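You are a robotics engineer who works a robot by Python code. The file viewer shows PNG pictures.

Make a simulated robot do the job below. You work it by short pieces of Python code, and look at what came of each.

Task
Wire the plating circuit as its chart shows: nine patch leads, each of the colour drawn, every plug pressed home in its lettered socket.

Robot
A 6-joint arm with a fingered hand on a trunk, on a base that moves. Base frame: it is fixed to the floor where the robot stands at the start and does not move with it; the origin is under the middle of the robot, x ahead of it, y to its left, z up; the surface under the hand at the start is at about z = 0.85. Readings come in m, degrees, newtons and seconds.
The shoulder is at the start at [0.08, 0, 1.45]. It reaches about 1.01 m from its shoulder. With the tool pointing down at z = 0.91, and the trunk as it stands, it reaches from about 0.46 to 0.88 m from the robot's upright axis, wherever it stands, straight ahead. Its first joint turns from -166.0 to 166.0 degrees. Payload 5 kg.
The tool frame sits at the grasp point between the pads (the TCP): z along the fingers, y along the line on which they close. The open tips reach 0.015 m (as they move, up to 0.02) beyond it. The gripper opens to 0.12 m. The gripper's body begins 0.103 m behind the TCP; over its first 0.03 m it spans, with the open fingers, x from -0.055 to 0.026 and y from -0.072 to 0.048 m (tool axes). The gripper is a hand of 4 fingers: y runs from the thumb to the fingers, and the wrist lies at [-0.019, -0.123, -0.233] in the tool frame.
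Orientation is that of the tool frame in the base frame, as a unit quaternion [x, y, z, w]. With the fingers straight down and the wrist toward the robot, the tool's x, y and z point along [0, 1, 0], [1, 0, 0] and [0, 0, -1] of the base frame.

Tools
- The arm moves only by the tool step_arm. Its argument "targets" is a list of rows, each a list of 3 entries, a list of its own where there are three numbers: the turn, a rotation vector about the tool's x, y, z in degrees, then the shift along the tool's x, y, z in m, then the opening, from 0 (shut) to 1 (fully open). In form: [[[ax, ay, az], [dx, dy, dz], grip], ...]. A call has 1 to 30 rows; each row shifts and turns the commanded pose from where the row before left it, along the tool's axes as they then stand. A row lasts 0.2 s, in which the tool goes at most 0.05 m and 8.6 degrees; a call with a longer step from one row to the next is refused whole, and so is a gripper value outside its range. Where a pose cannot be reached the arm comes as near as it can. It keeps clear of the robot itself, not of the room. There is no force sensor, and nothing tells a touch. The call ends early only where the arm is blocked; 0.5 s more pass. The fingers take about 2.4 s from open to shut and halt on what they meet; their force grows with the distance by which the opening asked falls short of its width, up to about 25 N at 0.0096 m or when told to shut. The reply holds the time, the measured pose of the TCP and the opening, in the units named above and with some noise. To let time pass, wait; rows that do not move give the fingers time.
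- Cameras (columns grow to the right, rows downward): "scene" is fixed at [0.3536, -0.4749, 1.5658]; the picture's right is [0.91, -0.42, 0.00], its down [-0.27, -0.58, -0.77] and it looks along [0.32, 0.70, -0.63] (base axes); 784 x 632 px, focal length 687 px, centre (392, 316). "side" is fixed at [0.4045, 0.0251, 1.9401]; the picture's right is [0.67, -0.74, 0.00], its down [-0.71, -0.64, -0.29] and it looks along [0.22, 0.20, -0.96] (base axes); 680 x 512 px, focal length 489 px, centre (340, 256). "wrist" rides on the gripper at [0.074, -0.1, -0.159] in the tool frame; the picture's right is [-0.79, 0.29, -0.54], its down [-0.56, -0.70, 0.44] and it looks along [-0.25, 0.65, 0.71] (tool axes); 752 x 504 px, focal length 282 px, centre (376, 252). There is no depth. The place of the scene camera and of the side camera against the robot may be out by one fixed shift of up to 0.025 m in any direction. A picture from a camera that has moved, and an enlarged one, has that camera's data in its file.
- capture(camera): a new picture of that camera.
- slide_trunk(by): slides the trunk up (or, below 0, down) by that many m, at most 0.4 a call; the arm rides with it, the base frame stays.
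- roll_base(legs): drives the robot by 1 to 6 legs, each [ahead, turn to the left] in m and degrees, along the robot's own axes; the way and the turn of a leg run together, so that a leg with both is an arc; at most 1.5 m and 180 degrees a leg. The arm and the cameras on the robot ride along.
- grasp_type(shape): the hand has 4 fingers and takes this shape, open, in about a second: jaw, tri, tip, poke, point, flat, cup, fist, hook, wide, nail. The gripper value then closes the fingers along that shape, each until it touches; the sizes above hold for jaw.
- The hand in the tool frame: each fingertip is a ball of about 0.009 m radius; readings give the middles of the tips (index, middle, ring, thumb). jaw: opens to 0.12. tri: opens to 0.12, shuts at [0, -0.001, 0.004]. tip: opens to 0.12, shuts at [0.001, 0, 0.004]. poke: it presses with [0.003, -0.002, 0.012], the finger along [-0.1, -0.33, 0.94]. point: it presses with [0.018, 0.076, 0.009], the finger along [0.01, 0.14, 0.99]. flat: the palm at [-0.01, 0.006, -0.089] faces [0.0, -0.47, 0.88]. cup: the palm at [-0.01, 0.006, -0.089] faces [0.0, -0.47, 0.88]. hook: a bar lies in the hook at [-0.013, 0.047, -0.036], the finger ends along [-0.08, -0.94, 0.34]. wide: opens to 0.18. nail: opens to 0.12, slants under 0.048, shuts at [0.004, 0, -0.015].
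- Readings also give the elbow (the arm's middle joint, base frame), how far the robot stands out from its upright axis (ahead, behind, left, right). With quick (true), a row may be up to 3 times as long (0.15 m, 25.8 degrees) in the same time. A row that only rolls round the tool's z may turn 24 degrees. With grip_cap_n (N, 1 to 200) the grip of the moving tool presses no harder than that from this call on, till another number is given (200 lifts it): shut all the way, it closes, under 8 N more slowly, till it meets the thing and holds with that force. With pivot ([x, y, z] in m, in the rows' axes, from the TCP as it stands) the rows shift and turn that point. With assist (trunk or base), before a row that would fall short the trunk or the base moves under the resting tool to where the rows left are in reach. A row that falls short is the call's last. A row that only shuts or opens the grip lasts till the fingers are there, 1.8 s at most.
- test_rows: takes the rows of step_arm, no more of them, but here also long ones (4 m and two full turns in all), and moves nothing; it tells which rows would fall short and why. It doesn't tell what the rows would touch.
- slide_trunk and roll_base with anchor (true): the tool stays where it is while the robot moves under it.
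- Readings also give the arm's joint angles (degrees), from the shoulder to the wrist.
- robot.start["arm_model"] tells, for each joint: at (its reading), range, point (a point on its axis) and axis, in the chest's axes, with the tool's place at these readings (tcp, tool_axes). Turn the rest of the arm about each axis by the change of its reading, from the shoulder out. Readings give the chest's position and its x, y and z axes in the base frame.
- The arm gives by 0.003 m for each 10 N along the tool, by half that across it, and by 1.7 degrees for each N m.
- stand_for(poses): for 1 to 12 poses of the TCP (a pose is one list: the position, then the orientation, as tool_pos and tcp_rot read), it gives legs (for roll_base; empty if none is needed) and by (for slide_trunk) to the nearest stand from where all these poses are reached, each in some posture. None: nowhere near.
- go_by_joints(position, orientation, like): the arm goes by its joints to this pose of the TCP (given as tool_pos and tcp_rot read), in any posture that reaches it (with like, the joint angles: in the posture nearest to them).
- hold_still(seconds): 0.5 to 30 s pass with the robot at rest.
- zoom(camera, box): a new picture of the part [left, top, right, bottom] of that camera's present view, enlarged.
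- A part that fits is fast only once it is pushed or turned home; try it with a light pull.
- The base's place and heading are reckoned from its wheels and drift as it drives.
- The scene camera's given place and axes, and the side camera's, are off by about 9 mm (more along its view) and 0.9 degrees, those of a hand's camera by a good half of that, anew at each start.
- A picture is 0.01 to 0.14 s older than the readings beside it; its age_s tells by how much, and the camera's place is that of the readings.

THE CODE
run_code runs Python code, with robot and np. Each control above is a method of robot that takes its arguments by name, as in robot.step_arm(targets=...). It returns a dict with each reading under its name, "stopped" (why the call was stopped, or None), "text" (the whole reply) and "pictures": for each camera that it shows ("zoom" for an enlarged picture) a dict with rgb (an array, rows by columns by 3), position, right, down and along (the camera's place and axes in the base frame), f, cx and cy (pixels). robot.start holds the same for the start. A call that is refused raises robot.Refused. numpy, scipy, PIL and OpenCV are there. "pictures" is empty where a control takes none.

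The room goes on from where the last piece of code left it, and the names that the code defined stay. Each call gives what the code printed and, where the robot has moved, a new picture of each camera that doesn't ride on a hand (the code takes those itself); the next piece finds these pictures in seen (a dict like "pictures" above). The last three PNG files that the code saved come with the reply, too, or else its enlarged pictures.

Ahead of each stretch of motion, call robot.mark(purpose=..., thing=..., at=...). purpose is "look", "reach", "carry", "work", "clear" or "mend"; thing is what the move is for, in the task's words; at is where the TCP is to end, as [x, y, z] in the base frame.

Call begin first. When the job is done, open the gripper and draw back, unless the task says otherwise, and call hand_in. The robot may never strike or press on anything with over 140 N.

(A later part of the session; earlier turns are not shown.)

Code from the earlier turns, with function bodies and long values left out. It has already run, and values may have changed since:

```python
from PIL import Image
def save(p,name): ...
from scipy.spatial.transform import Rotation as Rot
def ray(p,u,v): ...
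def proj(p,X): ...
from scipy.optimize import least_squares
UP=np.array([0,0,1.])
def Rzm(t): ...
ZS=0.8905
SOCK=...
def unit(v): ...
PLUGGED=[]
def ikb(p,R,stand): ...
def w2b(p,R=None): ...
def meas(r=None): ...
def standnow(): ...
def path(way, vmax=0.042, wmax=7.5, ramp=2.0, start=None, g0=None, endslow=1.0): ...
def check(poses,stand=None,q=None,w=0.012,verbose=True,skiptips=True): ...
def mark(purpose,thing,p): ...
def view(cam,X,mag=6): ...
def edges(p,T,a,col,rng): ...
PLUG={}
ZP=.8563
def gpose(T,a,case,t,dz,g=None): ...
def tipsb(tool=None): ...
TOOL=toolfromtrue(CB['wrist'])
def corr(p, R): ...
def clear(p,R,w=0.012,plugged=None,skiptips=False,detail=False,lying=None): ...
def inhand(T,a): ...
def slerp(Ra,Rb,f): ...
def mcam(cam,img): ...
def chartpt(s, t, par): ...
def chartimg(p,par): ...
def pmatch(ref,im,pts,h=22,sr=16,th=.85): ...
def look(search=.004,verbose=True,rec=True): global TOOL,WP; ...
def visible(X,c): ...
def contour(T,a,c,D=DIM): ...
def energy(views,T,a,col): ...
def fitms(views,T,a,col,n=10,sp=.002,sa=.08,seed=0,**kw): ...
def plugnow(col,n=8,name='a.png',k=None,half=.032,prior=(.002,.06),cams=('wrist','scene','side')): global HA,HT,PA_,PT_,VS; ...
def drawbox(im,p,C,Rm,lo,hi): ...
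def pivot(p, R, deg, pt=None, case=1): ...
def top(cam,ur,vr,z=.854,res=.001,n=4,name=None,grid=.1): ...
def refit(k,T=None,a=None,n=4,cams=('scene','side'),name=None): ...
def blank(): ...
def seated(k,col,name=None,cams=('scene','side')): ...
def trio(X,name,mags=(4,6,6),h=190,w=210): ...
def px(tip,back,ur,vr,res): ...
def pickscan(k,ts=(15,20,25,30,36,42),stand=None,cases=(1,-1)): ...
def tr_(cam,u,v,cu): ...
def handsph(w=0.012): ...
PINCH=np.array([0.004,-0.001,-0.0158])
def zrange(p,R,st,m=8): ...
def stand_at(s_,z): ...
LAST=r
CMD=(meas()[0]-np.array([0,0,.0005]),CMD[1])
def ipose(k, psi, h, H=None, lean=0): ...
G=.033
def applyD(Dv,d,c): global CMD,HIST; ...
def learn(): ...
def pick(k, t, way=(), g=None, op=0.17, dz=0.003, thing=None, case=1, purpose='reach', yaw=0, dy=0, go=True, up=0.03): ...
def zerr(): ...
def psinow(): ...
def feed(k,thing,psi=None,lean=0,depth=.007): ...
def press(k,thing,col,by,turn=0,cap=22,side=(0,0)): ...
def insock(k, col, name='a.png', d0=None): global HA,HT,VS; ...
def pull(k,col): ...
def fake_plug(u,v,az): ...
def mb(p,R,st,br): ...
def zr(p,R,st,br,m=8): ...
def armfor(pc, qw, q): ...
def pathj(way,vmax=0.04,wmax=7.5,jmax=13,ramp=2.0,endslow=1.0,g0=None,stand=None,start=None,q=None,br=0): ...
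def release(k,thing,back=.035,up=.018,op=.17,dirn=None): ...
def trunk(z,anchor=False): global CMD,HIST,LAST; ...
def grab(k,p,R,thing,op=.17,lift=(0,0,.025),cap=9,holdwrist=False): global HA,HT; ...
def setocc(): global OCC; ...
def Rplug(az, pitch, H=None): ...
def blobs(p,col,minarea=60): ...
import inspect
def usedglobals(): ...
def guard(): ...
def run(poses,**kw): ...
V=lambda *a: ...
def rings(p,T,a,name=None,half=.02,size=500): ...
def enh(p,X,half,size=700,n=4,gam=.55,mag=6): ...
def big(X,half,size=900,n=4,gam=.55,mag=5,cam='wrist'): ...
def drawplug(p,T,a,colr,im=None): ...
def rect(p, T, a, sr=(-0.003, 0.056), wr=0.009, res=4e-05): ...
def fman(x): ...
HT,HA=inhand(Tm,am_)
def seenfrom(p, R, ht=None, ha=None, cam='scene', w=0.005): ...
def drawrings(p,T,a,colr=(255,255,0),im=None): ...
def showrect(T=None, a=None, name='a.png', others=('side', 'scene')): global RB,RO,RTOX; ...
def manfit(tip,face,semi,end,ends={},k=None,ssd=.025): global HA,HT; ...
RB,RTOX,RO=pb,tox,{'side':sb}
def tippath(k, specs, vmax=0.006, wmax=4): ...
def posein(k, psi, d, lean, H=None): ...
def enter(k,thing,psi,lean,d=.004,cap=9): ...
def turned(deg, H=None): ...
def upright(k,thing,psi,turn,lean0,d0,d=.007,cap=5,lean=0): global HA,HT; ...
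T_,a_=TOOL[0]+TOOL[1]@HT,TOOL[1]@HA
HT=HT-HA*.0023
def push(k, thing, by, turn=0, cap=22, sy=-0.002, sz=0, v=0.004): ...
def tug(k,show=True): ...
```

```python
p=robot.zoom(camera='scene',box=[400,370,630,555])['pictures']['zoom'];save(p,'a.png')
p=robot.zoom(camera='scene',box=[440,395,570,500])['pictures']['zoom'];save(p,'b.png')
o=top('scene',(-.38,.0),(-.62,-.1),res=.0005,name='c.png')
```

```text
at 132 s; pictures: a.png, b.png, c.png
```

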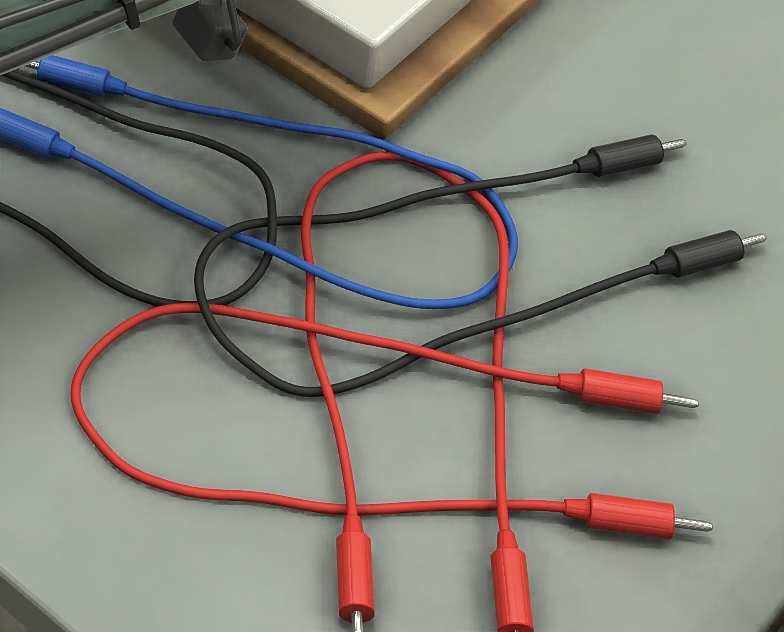

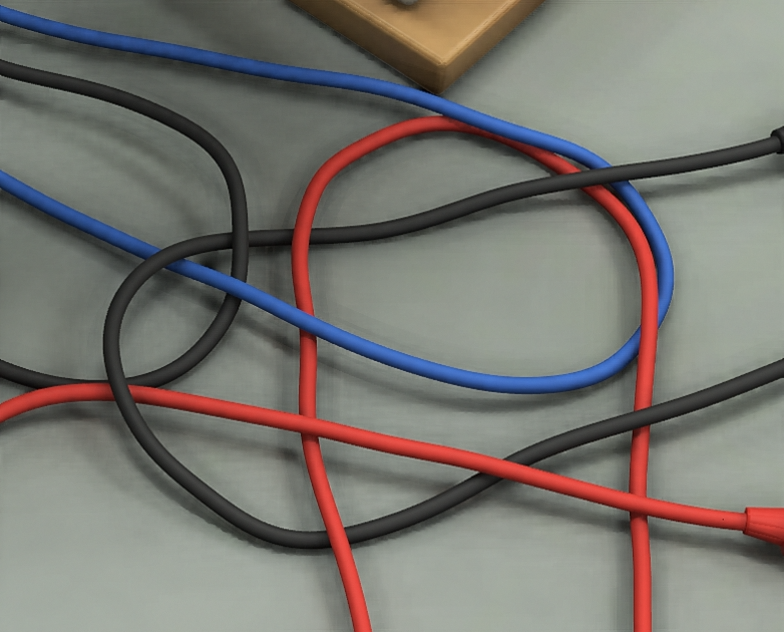

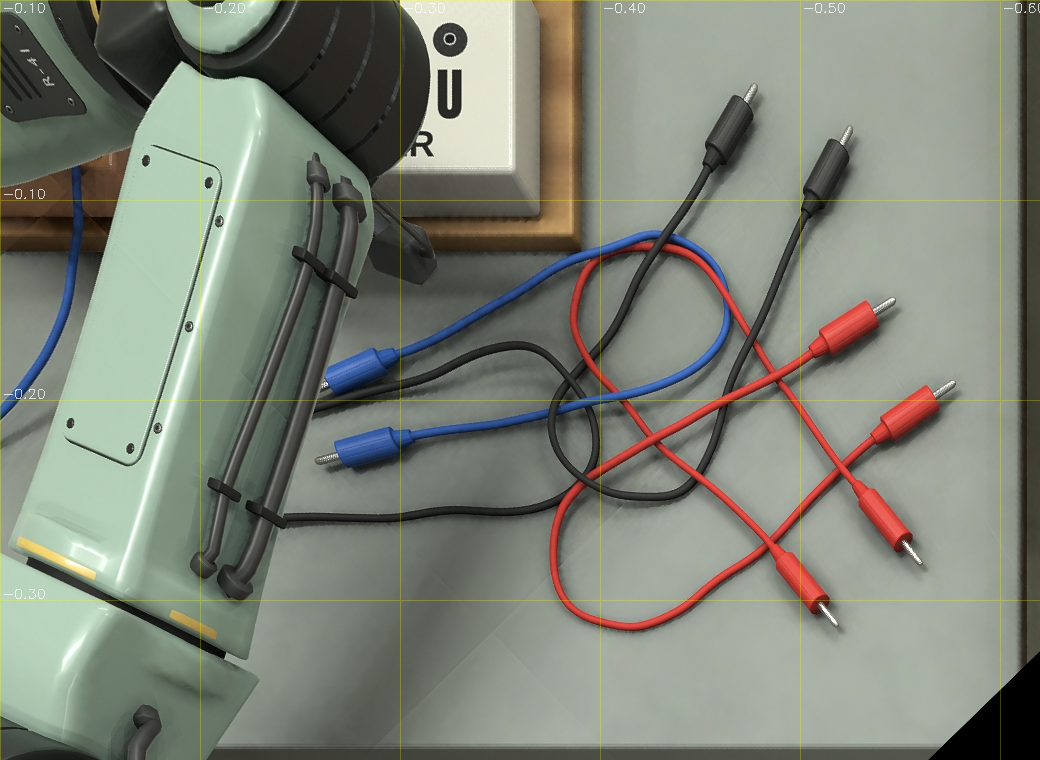

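```python
OCC=None;PLUGGED.append('R')
ur,vr=(-.39,-.09),(-.2,.12)
o=top('side',ur,vr,res=.0005,name='a.png');blank()
```

```text
at 132 s; pictures: a.png, z.png
```

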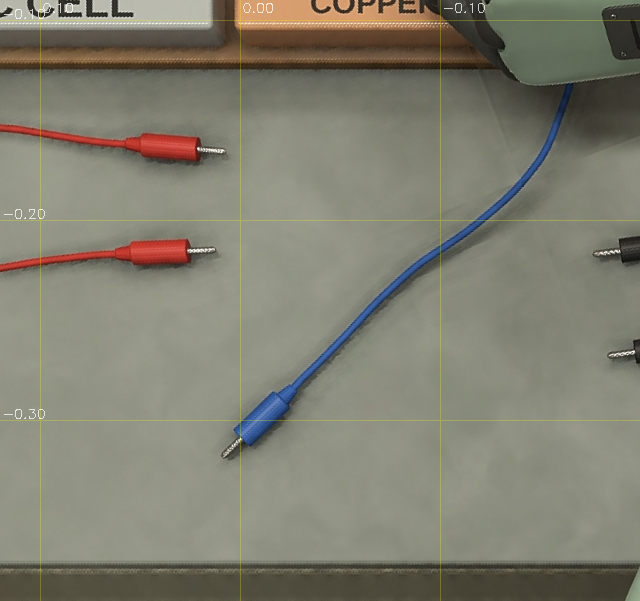

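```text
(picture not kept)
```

```python
refit('B1a',*px((222,457),(293,388),ur,vr,.0005));blank()
st=standnow()
for t in(12,15,18):
    p,R=gpose(*PLUG['B1a'],1,t,.0037);print(t,zr(p,R,st,0),[np.round(np.degrees(q_)) for q_ in ikb(p,R,st)[:1]],clear(p,R,.02,skiptips=True,detail=True,lying={k:v for k,v in PLUG.items() if k!='B1a'})[:2])
Hn=(V(.0345,-.003,-.002),unit([.96,-.03,.27]))
for psi in range(30,130,15):
    p,R=ipose('U',psi,-.016,H=turned(5,Hn));print(psi,zr(p,R,st,0),np.round(np.degrees(ikb(p,R,st)[0])) if ikb(p,R,st) else None,clear(p,R,.004,detail=True,lying=PLUG)[:3],seenfrom(*ipose('U',psi,.007,H=Hn),*Hn),seenfrom(*ipose('U',psi,.007,H=Hn),*Hn,cam='side'))
```

```text
B1a energy [np.float64(79.9), np.float64(79.8), np.float64(79.8), np.float64(79.6), np.float64(79.4)] tip spread mm [0.01 0.   0.01]
plug tip [-0.3188  0.0087  0.8564] axis [-0.6933  0.7206 -0.0087] inl [60, 52] sd mm [0.03 0.03 0.05]
12 130-156 [array([  25.,   -3.,    0.,  124.,   35., -100.,  -33.])] [(0.0048, 'table', 'thumb'), (0.0382, 'R2b', 'index')]
15 130-156 [array([  27.,   -2.,    0.,  122.,   38., -102.,  -32.])] [(0.0046, 'table', 'thumb'), (0.0376, 'R2b', 'index')]
18 132-156 [array([  28.,   -1.,    0.,  121.,   40., -103.,  -31.])] [(0.0044, 'table', 'thumb'), (0.0369, 'R2b', 'index')]
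30 124-156 [ 36.   6.   0. 102.  -7. -34. -69.] [(0.0086, 'mod', 'index'), (0.0196, 'B2b', 'cam'), (0.0225, 'table', 'cam')] ......## ......##
45 124-150 [  44.    6.    0.  102.   31.  -39. -106.] [(0.0086, 'mod', 'index'), (0.0213, 'B2b', 'cam'), (0.0225, 'table', 'cam')] ......## .......#
60 124-148 [  52.   10.    0.   98.   54.  -53. -129.] [(0.0086, 'mod', 'index'), (0.0225, 'table', 'cam'), (0.0336, 'board', 'index')] ......## ........
75 124-144 [  57.   16.    0.   89.   67.  -69. -143.] [(0.0086, 'mod', 'index'), (0.0225, 'table', 'cam'), (0.0336, 'board', 'index')] ......## ........
90 124-140 [  60.   24.    0.   77.   73.  -84. -153.] [(0.0086, 'mod', 'index'), (0.0225, 'table', 'cam'), (0.0336, 'board', 'index')] ......#. ........
105 124-132 [  61.   34.    0.   60.   75.  -97. -164.] [(0.0086, 'mod', 'index'), (0.0205, 'R3a', 'cam'), (0.0225, 'table', 'cam')] ........ ........
120 - [  61.   49.    0.   31.   71. -107.  179.] [(0.0086, 'mod', 'index'), (0.0119, 'R3a', 'cam'), (0.0225, 'table', 'cam')] ........ ........
at 132 s; pictures: z.png
```

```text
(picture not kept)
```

```python
def letgo(k,thing,op=.08,back=.032,up=.014,sy=0,op2=.12):
    cp,cR=w2b(*CMD);y=unit(np.r_[cR[:2,1],0]);hd=-np.cross(-UP,y);pb=cp+hd*back+UP*up+y*sy*2
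    ps=[(cp+y*sy,cR,op)]+path([(cp+hd*back*.5+UP*up*.4+y*sy*1.5,cR,op),(pb,cR,op2)],start=(cp+y*sy,cR),g0=op,vmax=.016);mm,_,cl,_=check(ps[1:],w=.004,skiptips=False)
    mark('clear',thing,pb);run(ps);learn();return hd
def reach(k,t,way,thing,op=.17,dz=.0037,purpose='reach',yaw=0,dy=0,go=True,up=.035,g=None,case=1,hov=.012,minm=1):
    T,a=PLUG[k];a2=Rzm(np.radians(yaw))@a;C=T-a*(g or G)
    p,R=gpose(C+unit([a2[0],a2[1],0])*.03,a2,case,t,dz,.03);p=p+R[:,1]*dy
    ps=pathj(list(way)+[(p+UP*up,R,op),(p+UP*hov,R,op)],endslow=2);mm,dq,cl,_=check(ps)
    print('grasp clear',clear(p,R,round(op*.12,3),skiptips=True,detail=True,lying={kk:v for kk,v in PLUG.items() if kk!=k})[:3],'marg %.0f'%mb(p,R,standnow(),0))
    if go:
        assert mm>minm and cl[0]>.002 and dq<25
        mark(purpose,thing,p);run(ps);learn()
    return p,R,ps
PLUGGED.remove('R');hd=letgo('R','blue plug in socket R',sy=-.001);PLUGGED.append('R')
print(clear(*w2b(*CMD),.015,detail=True))
```

```text
rows 5 margin 13 maxdq 2 elbow z 0.98 clear (0.0075, 'mod', 'thumb', 0) q_end [  47.   24.    0.   79.   78. -102. -153.]
t 133.9 at [-0.0732 -0.1475  0.9217] err mm [1.4 0.1 2.3] deg [-0.12 -0.17 -0.2 ] grip 0.0132 chest z 1.335
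[(0.021, 'mod', 'thumb'), (0.0263, 'pR', 'index'), (0.0345, 'table', 'cam'), (0.0379, 'cu', 'index')]
at 134 s; pictures: scene, side
```

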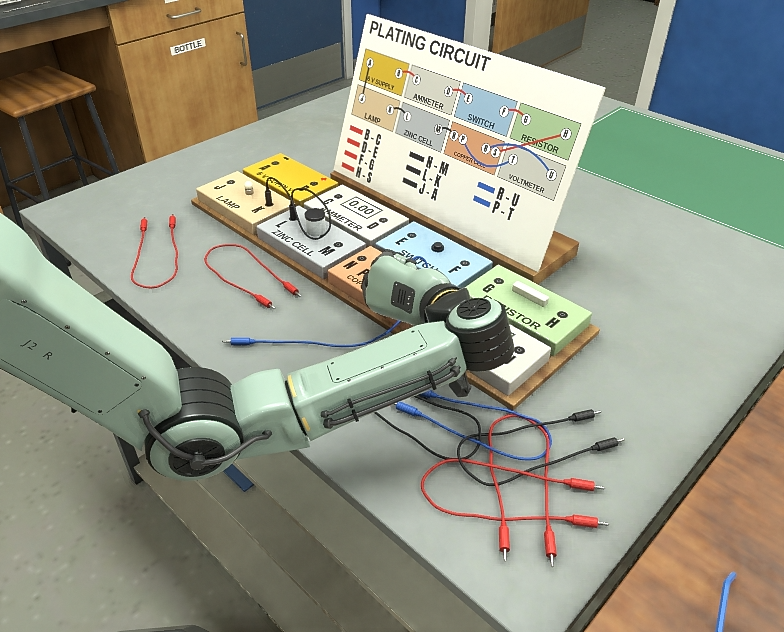

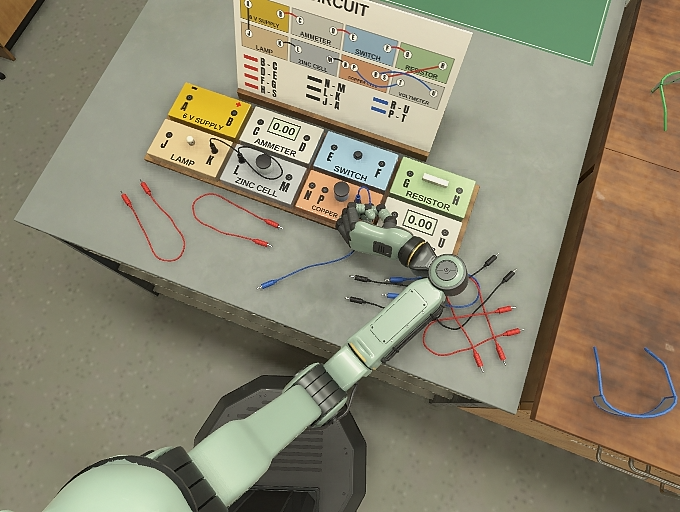

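```python
look();X=SOCK['R']+V(-.015,-.01,.03)
Image.fromarray(np.hstack([big(X,.07,700,gam=.8,mag=5,cam='side')['rgb'],big(X,.08,700,gam=.7,mag=2)['rgb']])).save('a.png');OCC=None;refit('B1a');blank()
```

```text
sockets - chart 48 / 48 res 0.15 cam shift [-0.26  0.7   0.42] [ 0.02  0.02 -0.13] sd [0.43 0.35 0.34]
B1a energy [np.float64(78.1), np.float64(77.9), np.float64(77.8), np.float64(77.7), np.float64(77.6)] tip spread mm [0.01 0.01 0.01]
plug tip [-0.3204  0.007   0.8564] axis [-0.6985  0.7156 -0.0038] inl [57, 43] sd mm [0.03 0.04 0.05]
at 134 s; pictures: a.png, z.png
```

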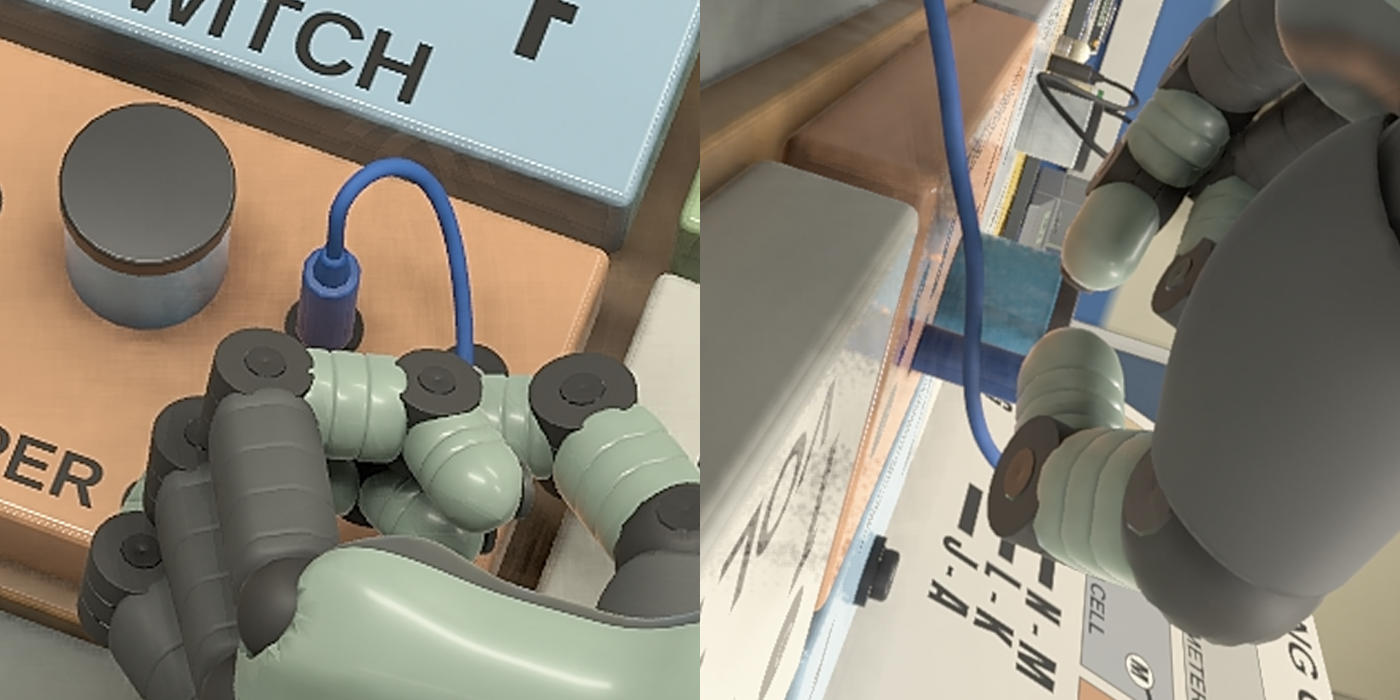

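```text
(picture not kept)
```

```python
cp=w2b(*CMD)[0]
p,R,ps=reach('B1a',15,[(cp+V(-.03,-.01,.04),None,.15),(V(-.2,-.09,.99),None,.17)],'free plug of the blue lead')
look();setocc();refit('B1a',cams=('wrist','scene','side'),name='a.png')
```

```text
rows 19 margin 8 maxdq 11 elbow z 0.93 clear (0.0166, 'table', 'thumb', 18) q_end [  27.   -1.    0.  124.   38. -104.  -31.]
grasp clear [(0.0046, 'table', 'thumb'), (0.0392, 'R2b', 'index'), (0.078, 'R2a', 'ring')] marg 13
t 138.2 at [-0.2969 -0.0164  0.8562] err mm [-0.1 -0.7  0.5] deg [ 0.11 -0.25 -0.18] grip 0.0193 chest z 1.335
sockets ADJ chart 46 / 46 res 0.19 cam shift [-0.7   1.63  1.  ] [-0.11 -0.04 -0.06] sd [0.17 0.29 0.22]
B1a energy [np.float64(41.0), np.float64(40.7), np.float64(40.4), np.float64(40.3), np.float64(39.9)] tip spread mm [0.   0.02 0.13]
plug tip [-0.3202  0.007   0.8561] axis [-0.689   0.7244 -0.0236] inl [37, 2, 28] sd mm [0.05 0.05 0.13]
at 138 s; pictures: scene, side, a.png
```

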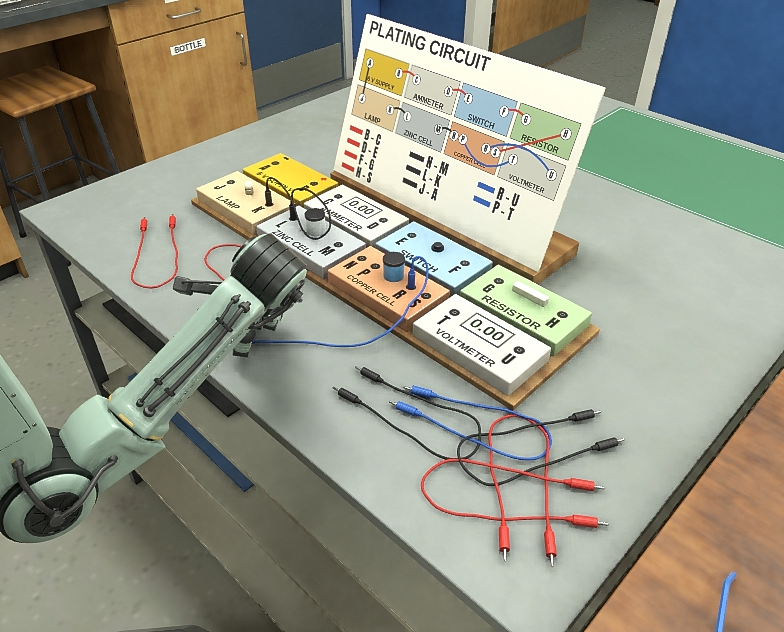

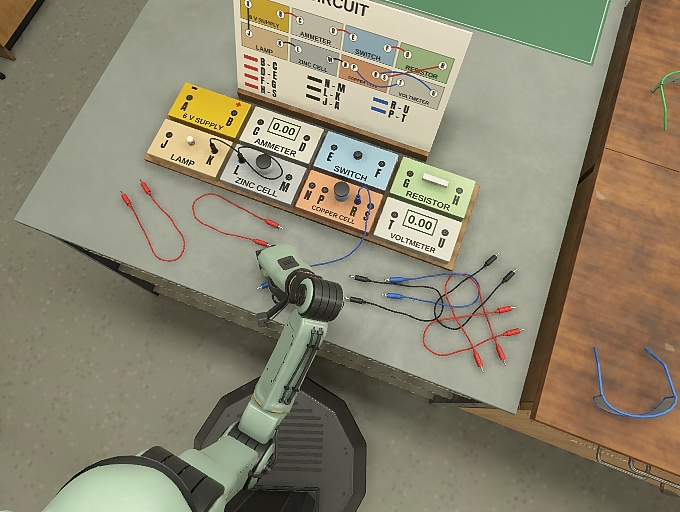

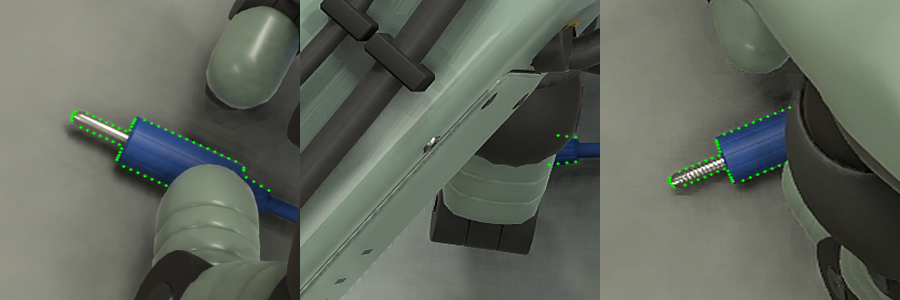

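```python
T_,a_=PLUG['B1a'];a_=unit(a_*V(1,1,0));T_[2]=ZP;PLUG['B1a']=(T_,a_);showrect(T_,a_,'b.png')
p,R=gpose(T_,a_,1,15,.0037)
grab('B1a',p,R,'blue lead to socket U',lift=(.004,-.004,.025));showrect(name='c.png')
```

```text
expected semi px 7 end px {'side': array([352., 653.]), 'scene': array([849., 696.])}
sockets ADJ chart 46 / 46 res 0.19 cam shift [-0.68  1.6   0.97] [-0.11 -0.04 -0.06] sd [0.18 0.3  0.22]
corr mm [-0.1  0.  -1.4]
t 140.2 at [-0.2969 -0.0151  0.8419] err mm [ 0.1  1.  -0.4] deg [ 0.2   0.17 -0.09] grip 0.0087 chest z 1.3349
[0.0049, 0.0117, -0.015] [0.0024, -0.0144, -0.0162] tips z [0.8577 0.8582]
t 141.9 at [-0.2925 -0.0195  0.8678] err mm [0.5 0.5 0.5] deg [ 0.23  0.02 -0.11] grip 0.0046 chest z 1.335
[0.0044, 0.0112, -0.0133] [0.003, -0.0145, -0.0177]
sockets ADJ chart 53 / 53 res 0.24 cam shift [-0.75  0.98  1.06] [ 0.03  0.   -0.06] sd [0.18 0.3  0.22]
energy [np.float64(45.2), np.float64(43.5), np.float64(42.5), np.float64(42.4), np.float64(42.2)] tip spread mm [0.17 0.04 0.28]
plug tip [-0.3169  0.0014  0.8783] axis [-0.7112  0.6966 -0.0946] inl [37, 0, 26] sd mm [0.06 0.06 0.14]
in hand [ 0.0334 -0.0031 -0.0007] [ 0.936  -0.0348  0.3502] t=20.5 
axis beyond tip centres mm [1.5 5.5] grip from pin tip mm [32. 34.]
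expected semi px -1 end px {'side': array([348., 647.]), 'scene': array([847., 685.])}
at 142 s; pictures: scene, side, b.png, a.png, c.png
```

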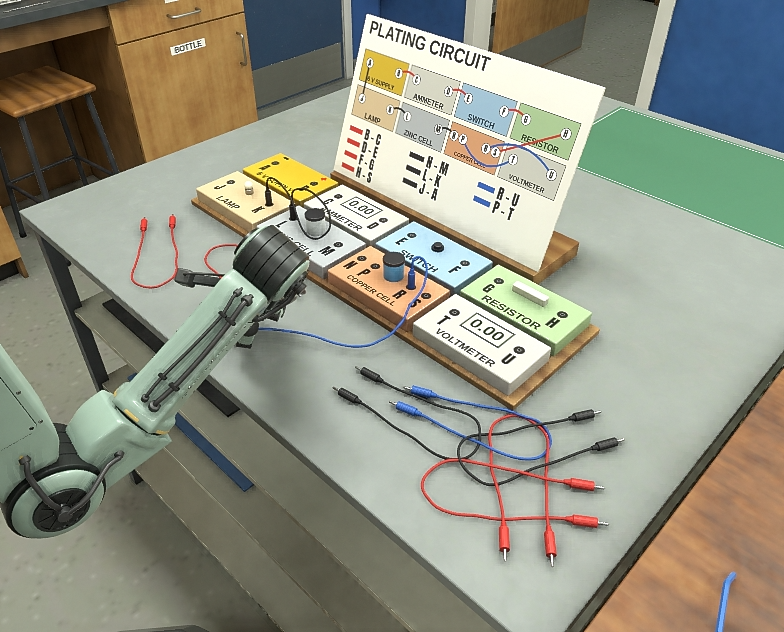

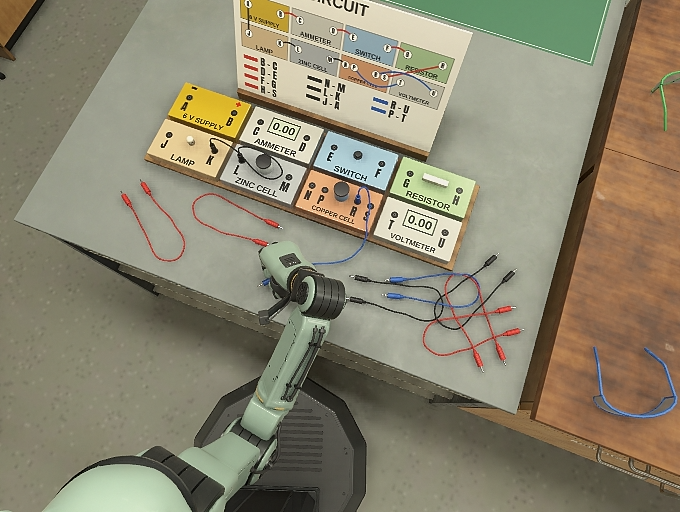

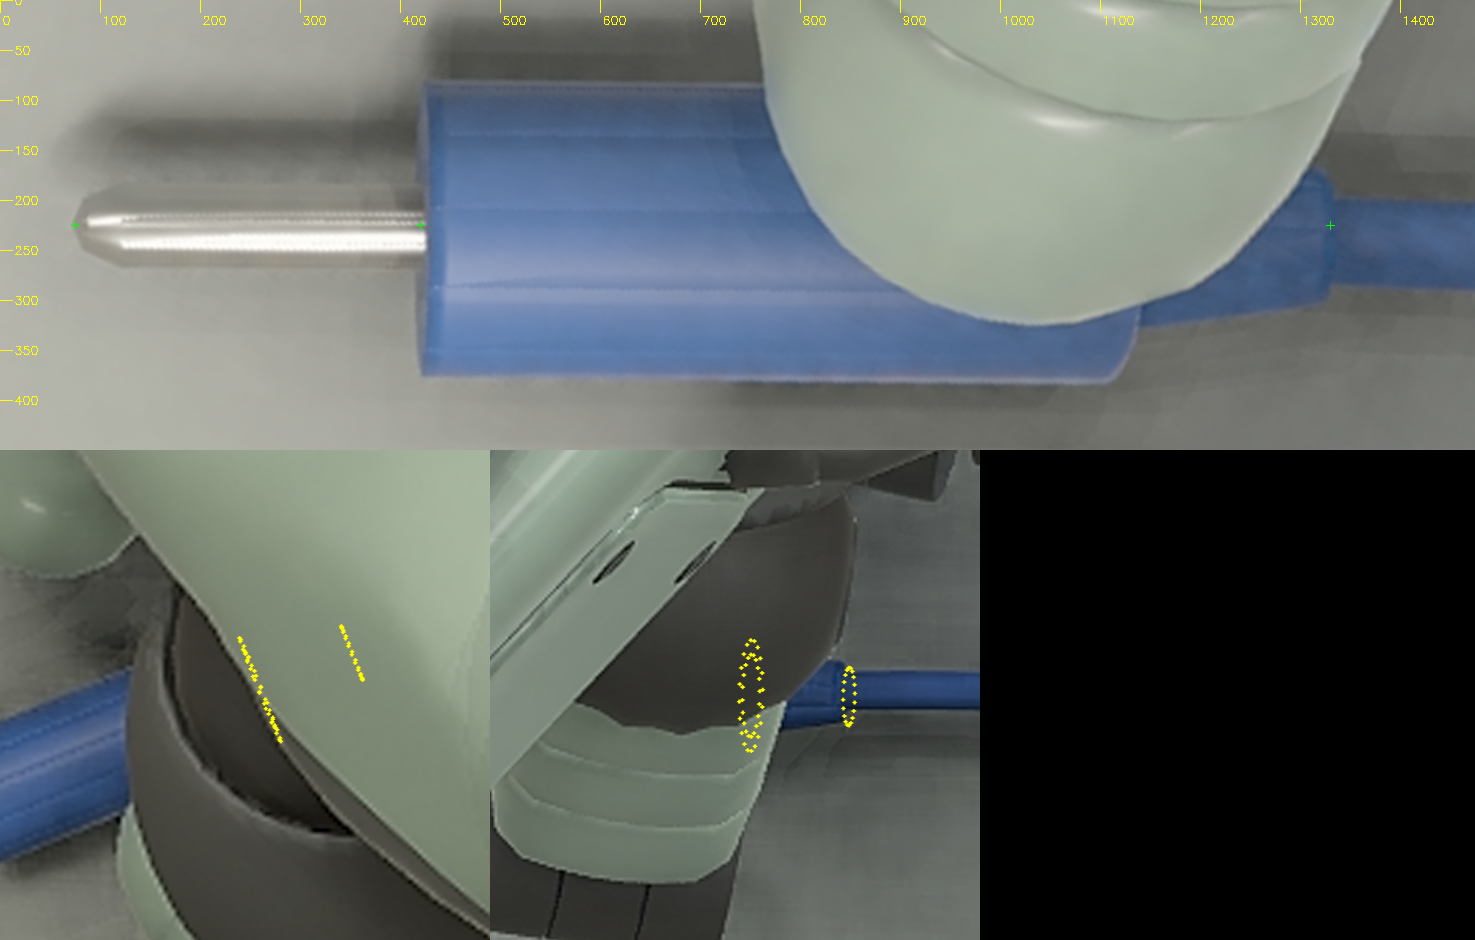

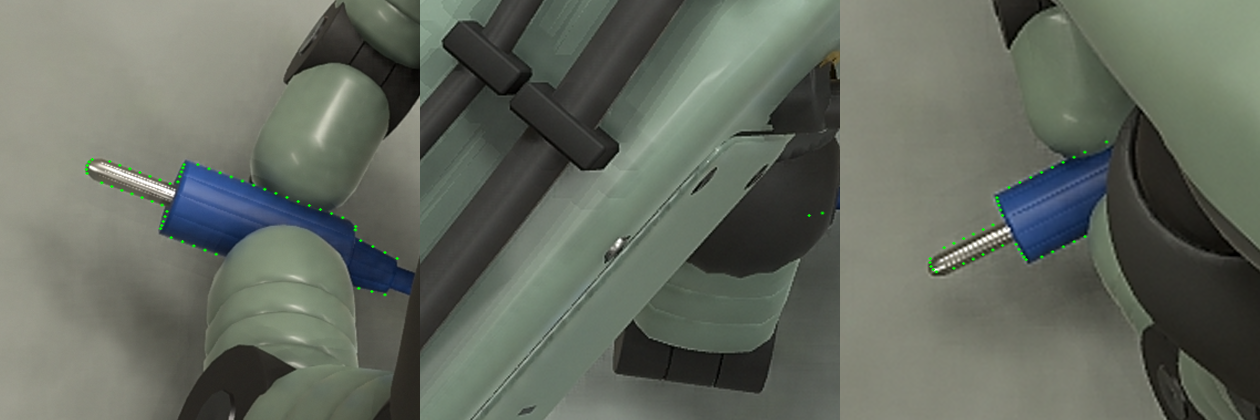

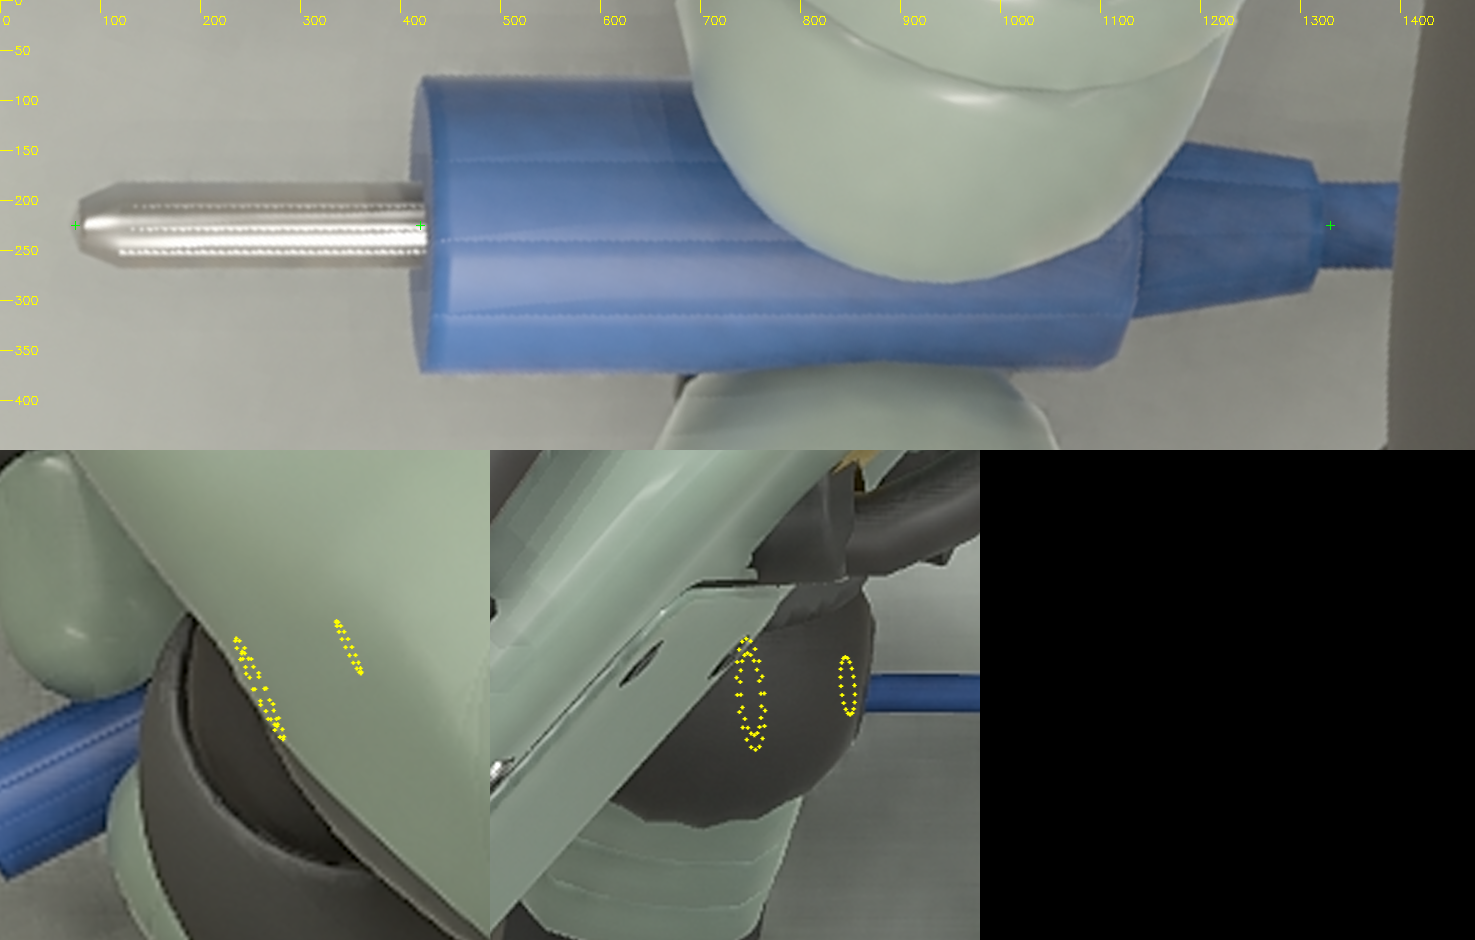

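```python
src=inspect.getsource(manfit).replace('.0502','.0499');exec(src)
T_,a_=manfit((78,225),(422,225),10.5,(1313,226));PLUG.pop('B1a')
p,R=ipose('U',58,.008,lean=2)
way=[(V(-.25,-.06,.97),None,0),(V(-.19,-.19,1.07),None,0),(V(-.13,-.32,1.03),None,0),(p+V(-.012,0,.025),R,0),(p,R,0)]
ps=pathj(way,endslow=2);mm,dq,cl,qe=check(ps,w=.005)
for x in ps[::2]: print(np.round(x[0],3),np.round(x[1]@HA,2),round(mb(x[0],x[1],standnow(),0)))
assert mm>3 and cl[0]>.003
mark('carry','blue lead to socket U',p);run(ps);learn();look();showrect()
```

```text
res max 0.4 in hand [ 0.0337 -0.004  -0.0021] [ 0.9542 -0.0753  0.2894] t=16.9 tips [13.  14.4] sd [0.6 0.5 1.2] 
rows 20 margin 1 maxdq 8 elbow z 0.93 clear (0.0303, 'mod', 'thumb', 19) q_end [  51.    9.    0.  100.   54.  -50. -126.]
[-0.291 -0.021  0.873] [-0.75  0.66 -0.06] 10
[-0.276 -0.031  0.912] [-0.73  0.63 -0.25] 14
[-0.256 -0.052  0.957] [-0.65  0.59 -0.47] 8
[-0.236 -0.083  1.001] [-0.51  0.54 -0.66] 3
[-0.215 -0.131  1.046] [-0.32  0.47 -0.82] 1
[-0.186 -0.198  1.07 ] [-0.14  0.35 -0.93] 4
[-0.159 -0.271  1.055] [-0.05  0.25 -0.97] 12
[-0.118 -0.328  1.02 ] [-0.01  0.13 -0.99] 25
[-0.067 -0.349  0.97 ] [-0.03  0.04 -1.  ] 38
[-0.045 -0.35   0.935] [-0.03  0.02 -1.  ] 46
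Traceback (most recent call last):
  File "code116", line 7, in <module>
    assert mm>3 and cl[0]>.003
           ^^^^^^^^^^^^^^^^^^^
AssertionError
at 142 s; pictures: none, as the robot has not moved
```

```python
way=[(V(-.23,-.06,.965),None,0),(V(-.145,-.19,1.055),None,0),(V(-.11,-.32,1.02),None,0),(p+V(-.012,0,.025),R,0),(p,R,0)]
ps=pathj(way,endslow=2);mm,dq,cl,qe=check(ps,w=.005)
assert mm>3 and cl[0]>.003
mark('carry','blue lead to socket U',p);run(ps);learn();look();showrect()
```

```text
rows 20 margin 8 maxdq 8 elbow z 0.93 clear (0.0303, 'mod', 'thumb', 19) q_end [  51.    9.    0.  100.   54.  -50. -126.]
t 146.4 at [-0.0433 -0.3513  0.9311] err mm [-0.  -0.9  1.2] deg [0.06 0.21 0.12] grip 0.0044 chest z 1.335
sockets - chart 97 / 97 res 0.16 cam shift [-0.31  0.01  1.42] [-0.06 -0.    0.01] sd [0.35 0.15 0.24]
expected semi px 11 end px {'side': array([273., 652.]), 'scene': array([754., 607.])}
at 146 s; pictures: scene, side, a.png
```

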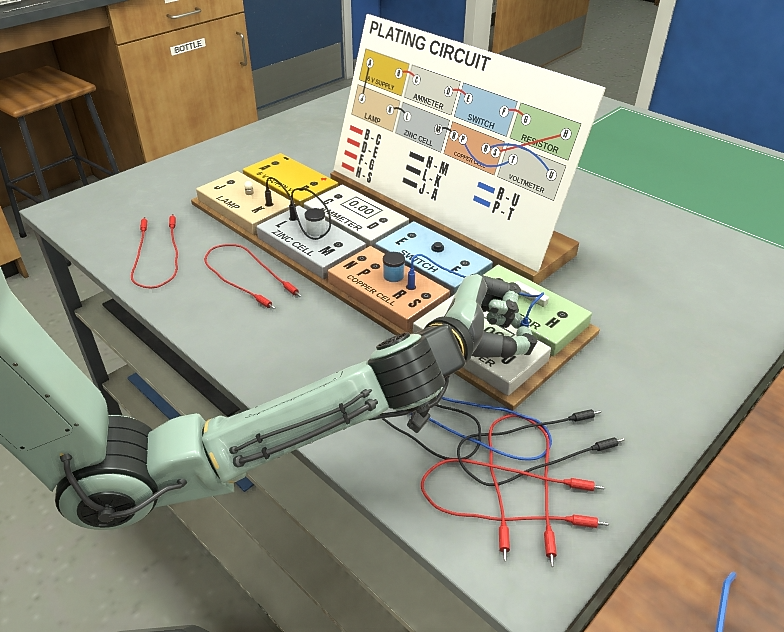

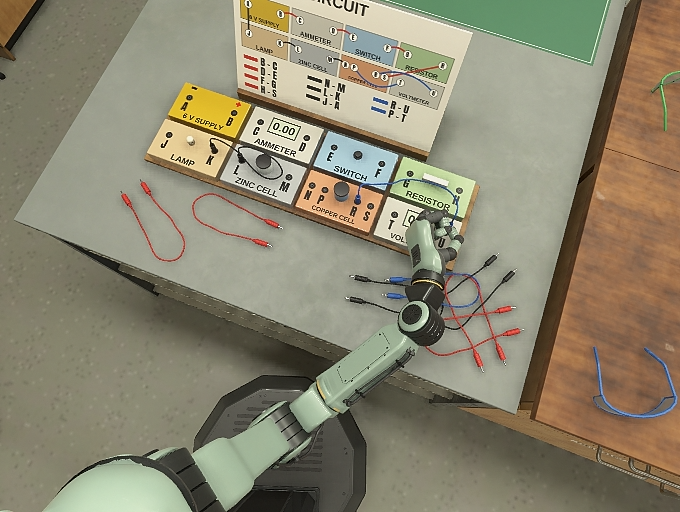

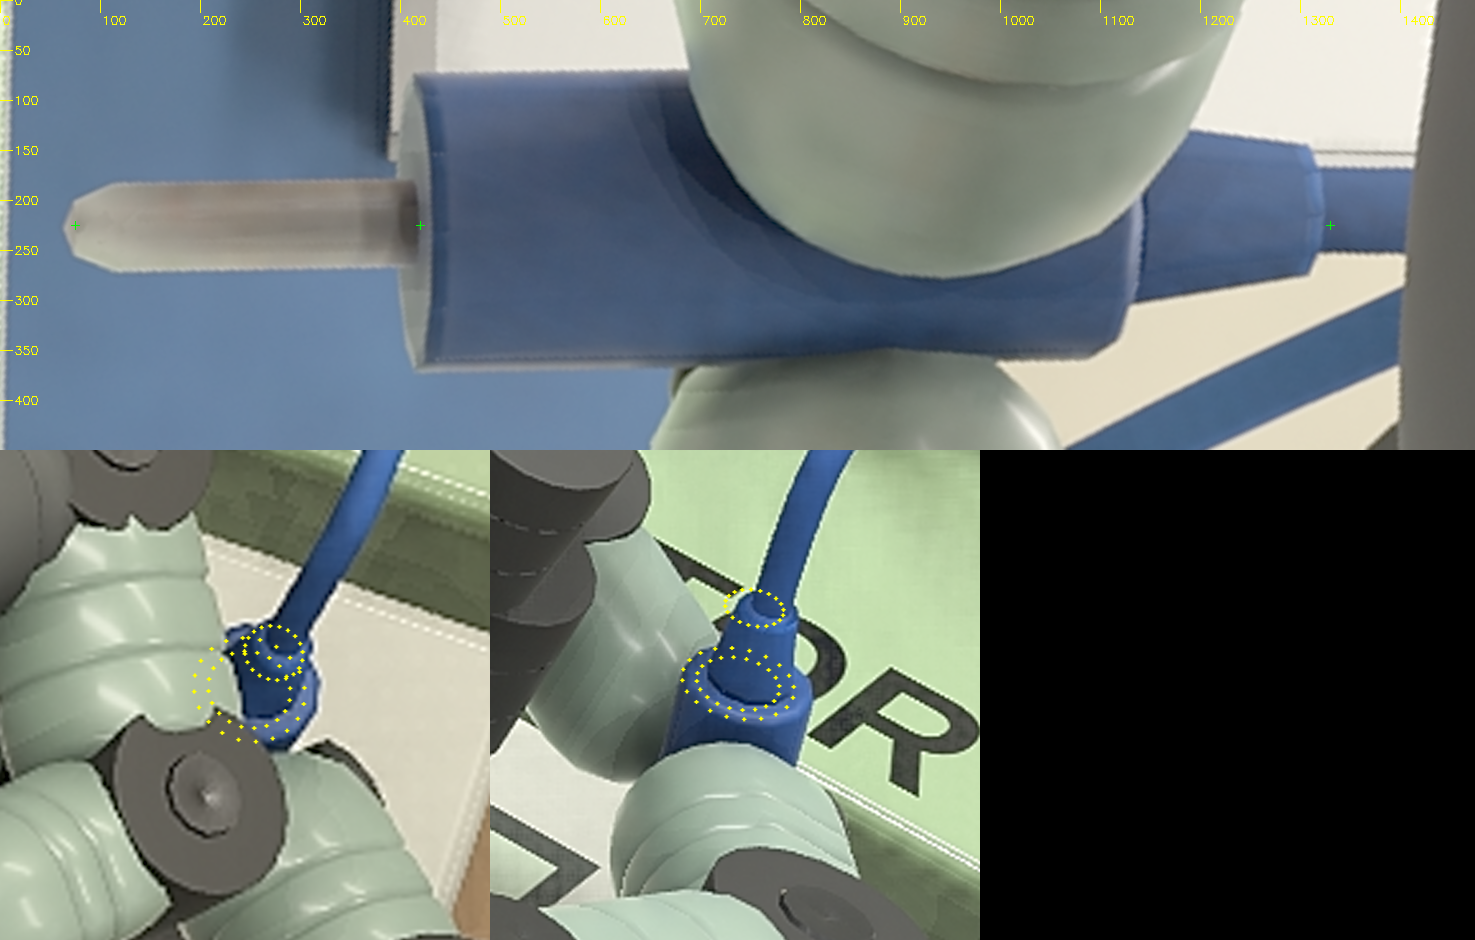

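```python
T_,a_=manfit((68,228),(415,222),18,(1312,210),{'side':(283,640),'scene':(769,608)},k='U')
for lean,d in((3,.004),(0,.007),(0,.017)): print(clear(*posein('U',58,d,lean),.004,detail=True,lying=PLUG)[:2])
```

```text
res max 0.8 in hand [ 0.034  -0.0044 -0.0028] [ 0.9658 -0.0874  0.2442] t=14.2 tips [12.6 14. ] sd [1.2 0.2 0.1] ('rel', array([-1.16,  0.49, 10.12]), 'lean', array([-4.6,  1.9]))
[(0.0167, 'table', 'cam'), (0.0177, 'mod', 'thumb')]
[(0.0046, 'table', 'cam'), (0.0141, 'mod', 'thumb')]
[(-0.0054, 'table', 'cam'), (0.0041, 'mod', 'thumb')]
at 146 s; pictures: none, as the robot has not moved
```

```python
def manfit(tip,face,semi,end,ends={},k=None,col=None,ssd=.014,insocket=False):
    global HT,HA
    cpos=RB['position'];F=[(RTOX(*p),s) for p,s in((tip,0.),(face,.0138),(end,.0499)) if p is not None];T0,a0=TOOL[0]+TOOL[1]@HT,TOOL[1]@HA;tb=tipsb();cams=list(RO);Es=[];Te,ae=T0,a0
    def fm(x):
        T=x[:3];a=unit(a0+x[3:6]);r=[];offs=x[6:].reshape(-1,3)
        for X,s in F:
            d=unit(X-cpos);w=T-a*s-cpos;r+=list((w-d*(w@d))/.00015)
        if semi is not None: r.append((a@unit(T-a*.0138-cpos)+semi/147)/ssd)
        r.append(x[3:6]@a0/.3);r+=list(x[3:6]/.5);r+=list(x[6:]/.0004)
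        for c,uv in ends.items():
            i=cams.index(c);o_,d=ray(RO[c],uv[0]-490*i,uv[1]-450);w=T+offs[i]-a*.0499-o_;r+=list((w-d*(w@d))/.0003)
        ds=[np.linalg.norm(np.cross(tb[i]-T,a)) for i in(0,3)];r.append((ds[1]-ds[0]-.001)/.0015)
        if insocket: r+=list((T+a*(ZS-.002-T[2])/a[2]-SOCK[k])[:2]/.0005)
        if Es:
            Q=Rot.align_vectors([a],[ae])[0].as_matrix()
            for i,(p,e) in enumerate(Es):
                if len(e['X'])>3:
                    q_=((proj(p,(e['X']-Te)@Q.T+T+offs[i])-e['uv'])*e['n']).sum(1)/e['sc']/.00025;r+=list(np.sign(q_)*np.sqrt(2*np.log1p(q_*q_/2))*.7)
        return r
    s=least_squares(fm,np.r_[T0,np.zeros(3+3*len(cams))],x_scale=1e-3);T,a=s.x[:3],unit(a0+s.x[3:6])
    if col:
        setocc();vs=[view(c,T-a*.02) for c in cams]
        for rg in(.001,.0006):
            Te,ae=T,a;Es=[]
            for p in vs:
                e=edges(p,T,a,col,rg);m=np.isin(e['K'],(0,1,2));Es.append((p,dict(e,X=e['X'][m],uv=e['uv'][m],n=e['n'][m])))
            s=least_squares(fm,s.x,x_scale=1e-3);T,a=s.x[:3],unit(a0+s.x[3:6])
    HT,HA=inhand(T,a);sd=np.sqrt(np.diag(np.linalg.pinv(s.jac.T@s.jac)))
    print('res max %.1f'%np.abs(s.fun).max(),[len(e['X']) for p,e in Es],'in hand',HT,HA,'t=%.1f'%np.degrees(np.arctan2(HA[2],HA[0])),'tips',np.round([np.linalg.norm(np.cross(tb[i]-T,a))*1e3 for i in(0,3)],1),'sd',np.round(sd[:3]*1e3,1),('rel',np.round((T-SOCK[k])*1e3,2),'lean',np.round(np.degrees(a[:2]),1)) if k else '')
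    return T,a
T_,a_=manfit((68,228),(415,222),18,(1312,210),{'side':(283,640),'scene':(769,608)},k='U',col='B')
```

```text
res max 1.0 [0, 14] in hand [ 0.034  -0.0044 -0.0029] [ 0.9657 -0.0877  0.2444] t=14.2 tips [12.6 13.9] sd [0.7 0.1 0.1] ('rel', array([-1.26,  0.48, 10.11]), 'lean', array([-4.6,  1.9]))
at 146 s; pictures: 1685_zoom.png, 1686_zoom.png
```

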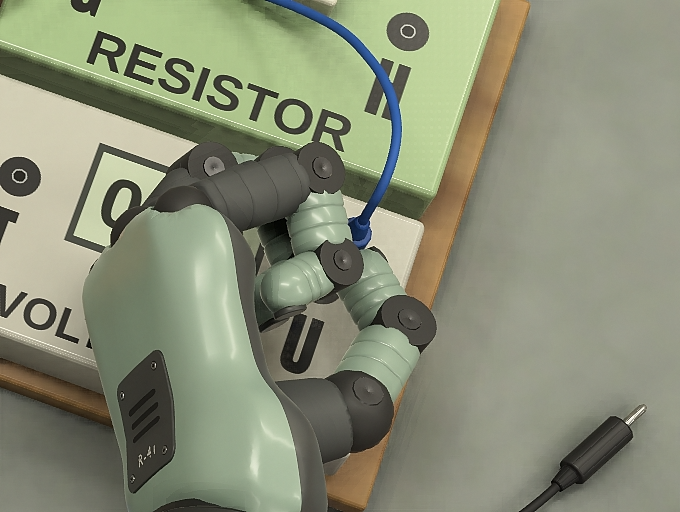

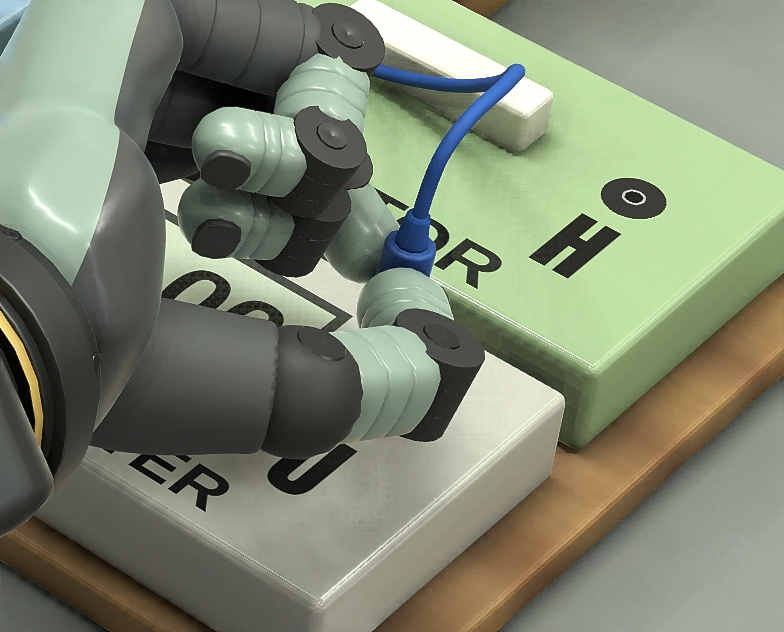

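```python
def enter(k,thing,psi,lean,d=.007,turn=0,cap=9,d1=.0035):
    # centre the pin over the mouth, feed it in, and on the way stand it upright while the hand pivots by `turn`
    global HT,HA
    z0=zerr();w=[corr(*posein(k,psi,x,lean))+(0,) for x in(-.002,d1)]
    if d>d1: w+=[corr(*posein(k,psi,d1+(d-d1)*fd,lean*(1-fl),turned(turn*ft)))+(0,) for fd,fl,ft in((.5,.6,.5),(1,1,1))]
    ps=path(w,vmax=.0032,wmax=2.5);mm,_,cl,_=check(ps,w=.004);assert mm>1 and cl[0]>0
    mark('work',thing,ps[-1][0]);r=run(ps,grip_cap_n=cap);print('give mm %.1f'%((zerr()-z0)*1e3),r['fingertips'][0],r['fingertips'][3])
    if d>d1: HT,HA=turned(turn)
    look();T,a=TOOL[0]+TOOL[1]@HT,TOOL[1]@HA;print('rel if unslipped',np.round((T-SOCK[k])*1e3,2),np.round(np.degrees(a[:2]),1));showrect(SOCK[k]-UP*.0138,-UP)
print(LAST['fingertips'][0],LAST['fingertips'][3])
enter('U','blue plug into socket U',58,3,turn=6)
```

```text
[0.0045, 0.0102, -0.015] [0.003, -0.0144, -0.0162]
rows 8 margin 40 maxdq 2 elbow z 0.94 clear (0.0132, 'mod', 'thumb', 7) q_end [  52.    9.    0.   98.   56.  -49. -128.]
t 148.5 at [-0.0445 -0.3504  0.9157] err mm [ 0.  -0.5  2.9] deg [-0.03 -0.   -0.18] grip 0.0052 chest z 1.3369
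give mm 1.8 [0.0051, 0.0106, -0.0151] [0.0032, -0.0134, -0.0172]
sockets - chart 87 / 87 res 0.16 cam shift [0.08 0.59 1.59] [-0.06  0.01 -0.02] sd [0.38 0.16 0.25]
rel if unslipped [ 0.06 -0.5  -5.57] [ 0.2 -0.1]
expected semi px -2 end px {'side': array([269., 656.]), 'scene': array([749., 610.])}
at 148 s; pictures: scene, side, a.png
```

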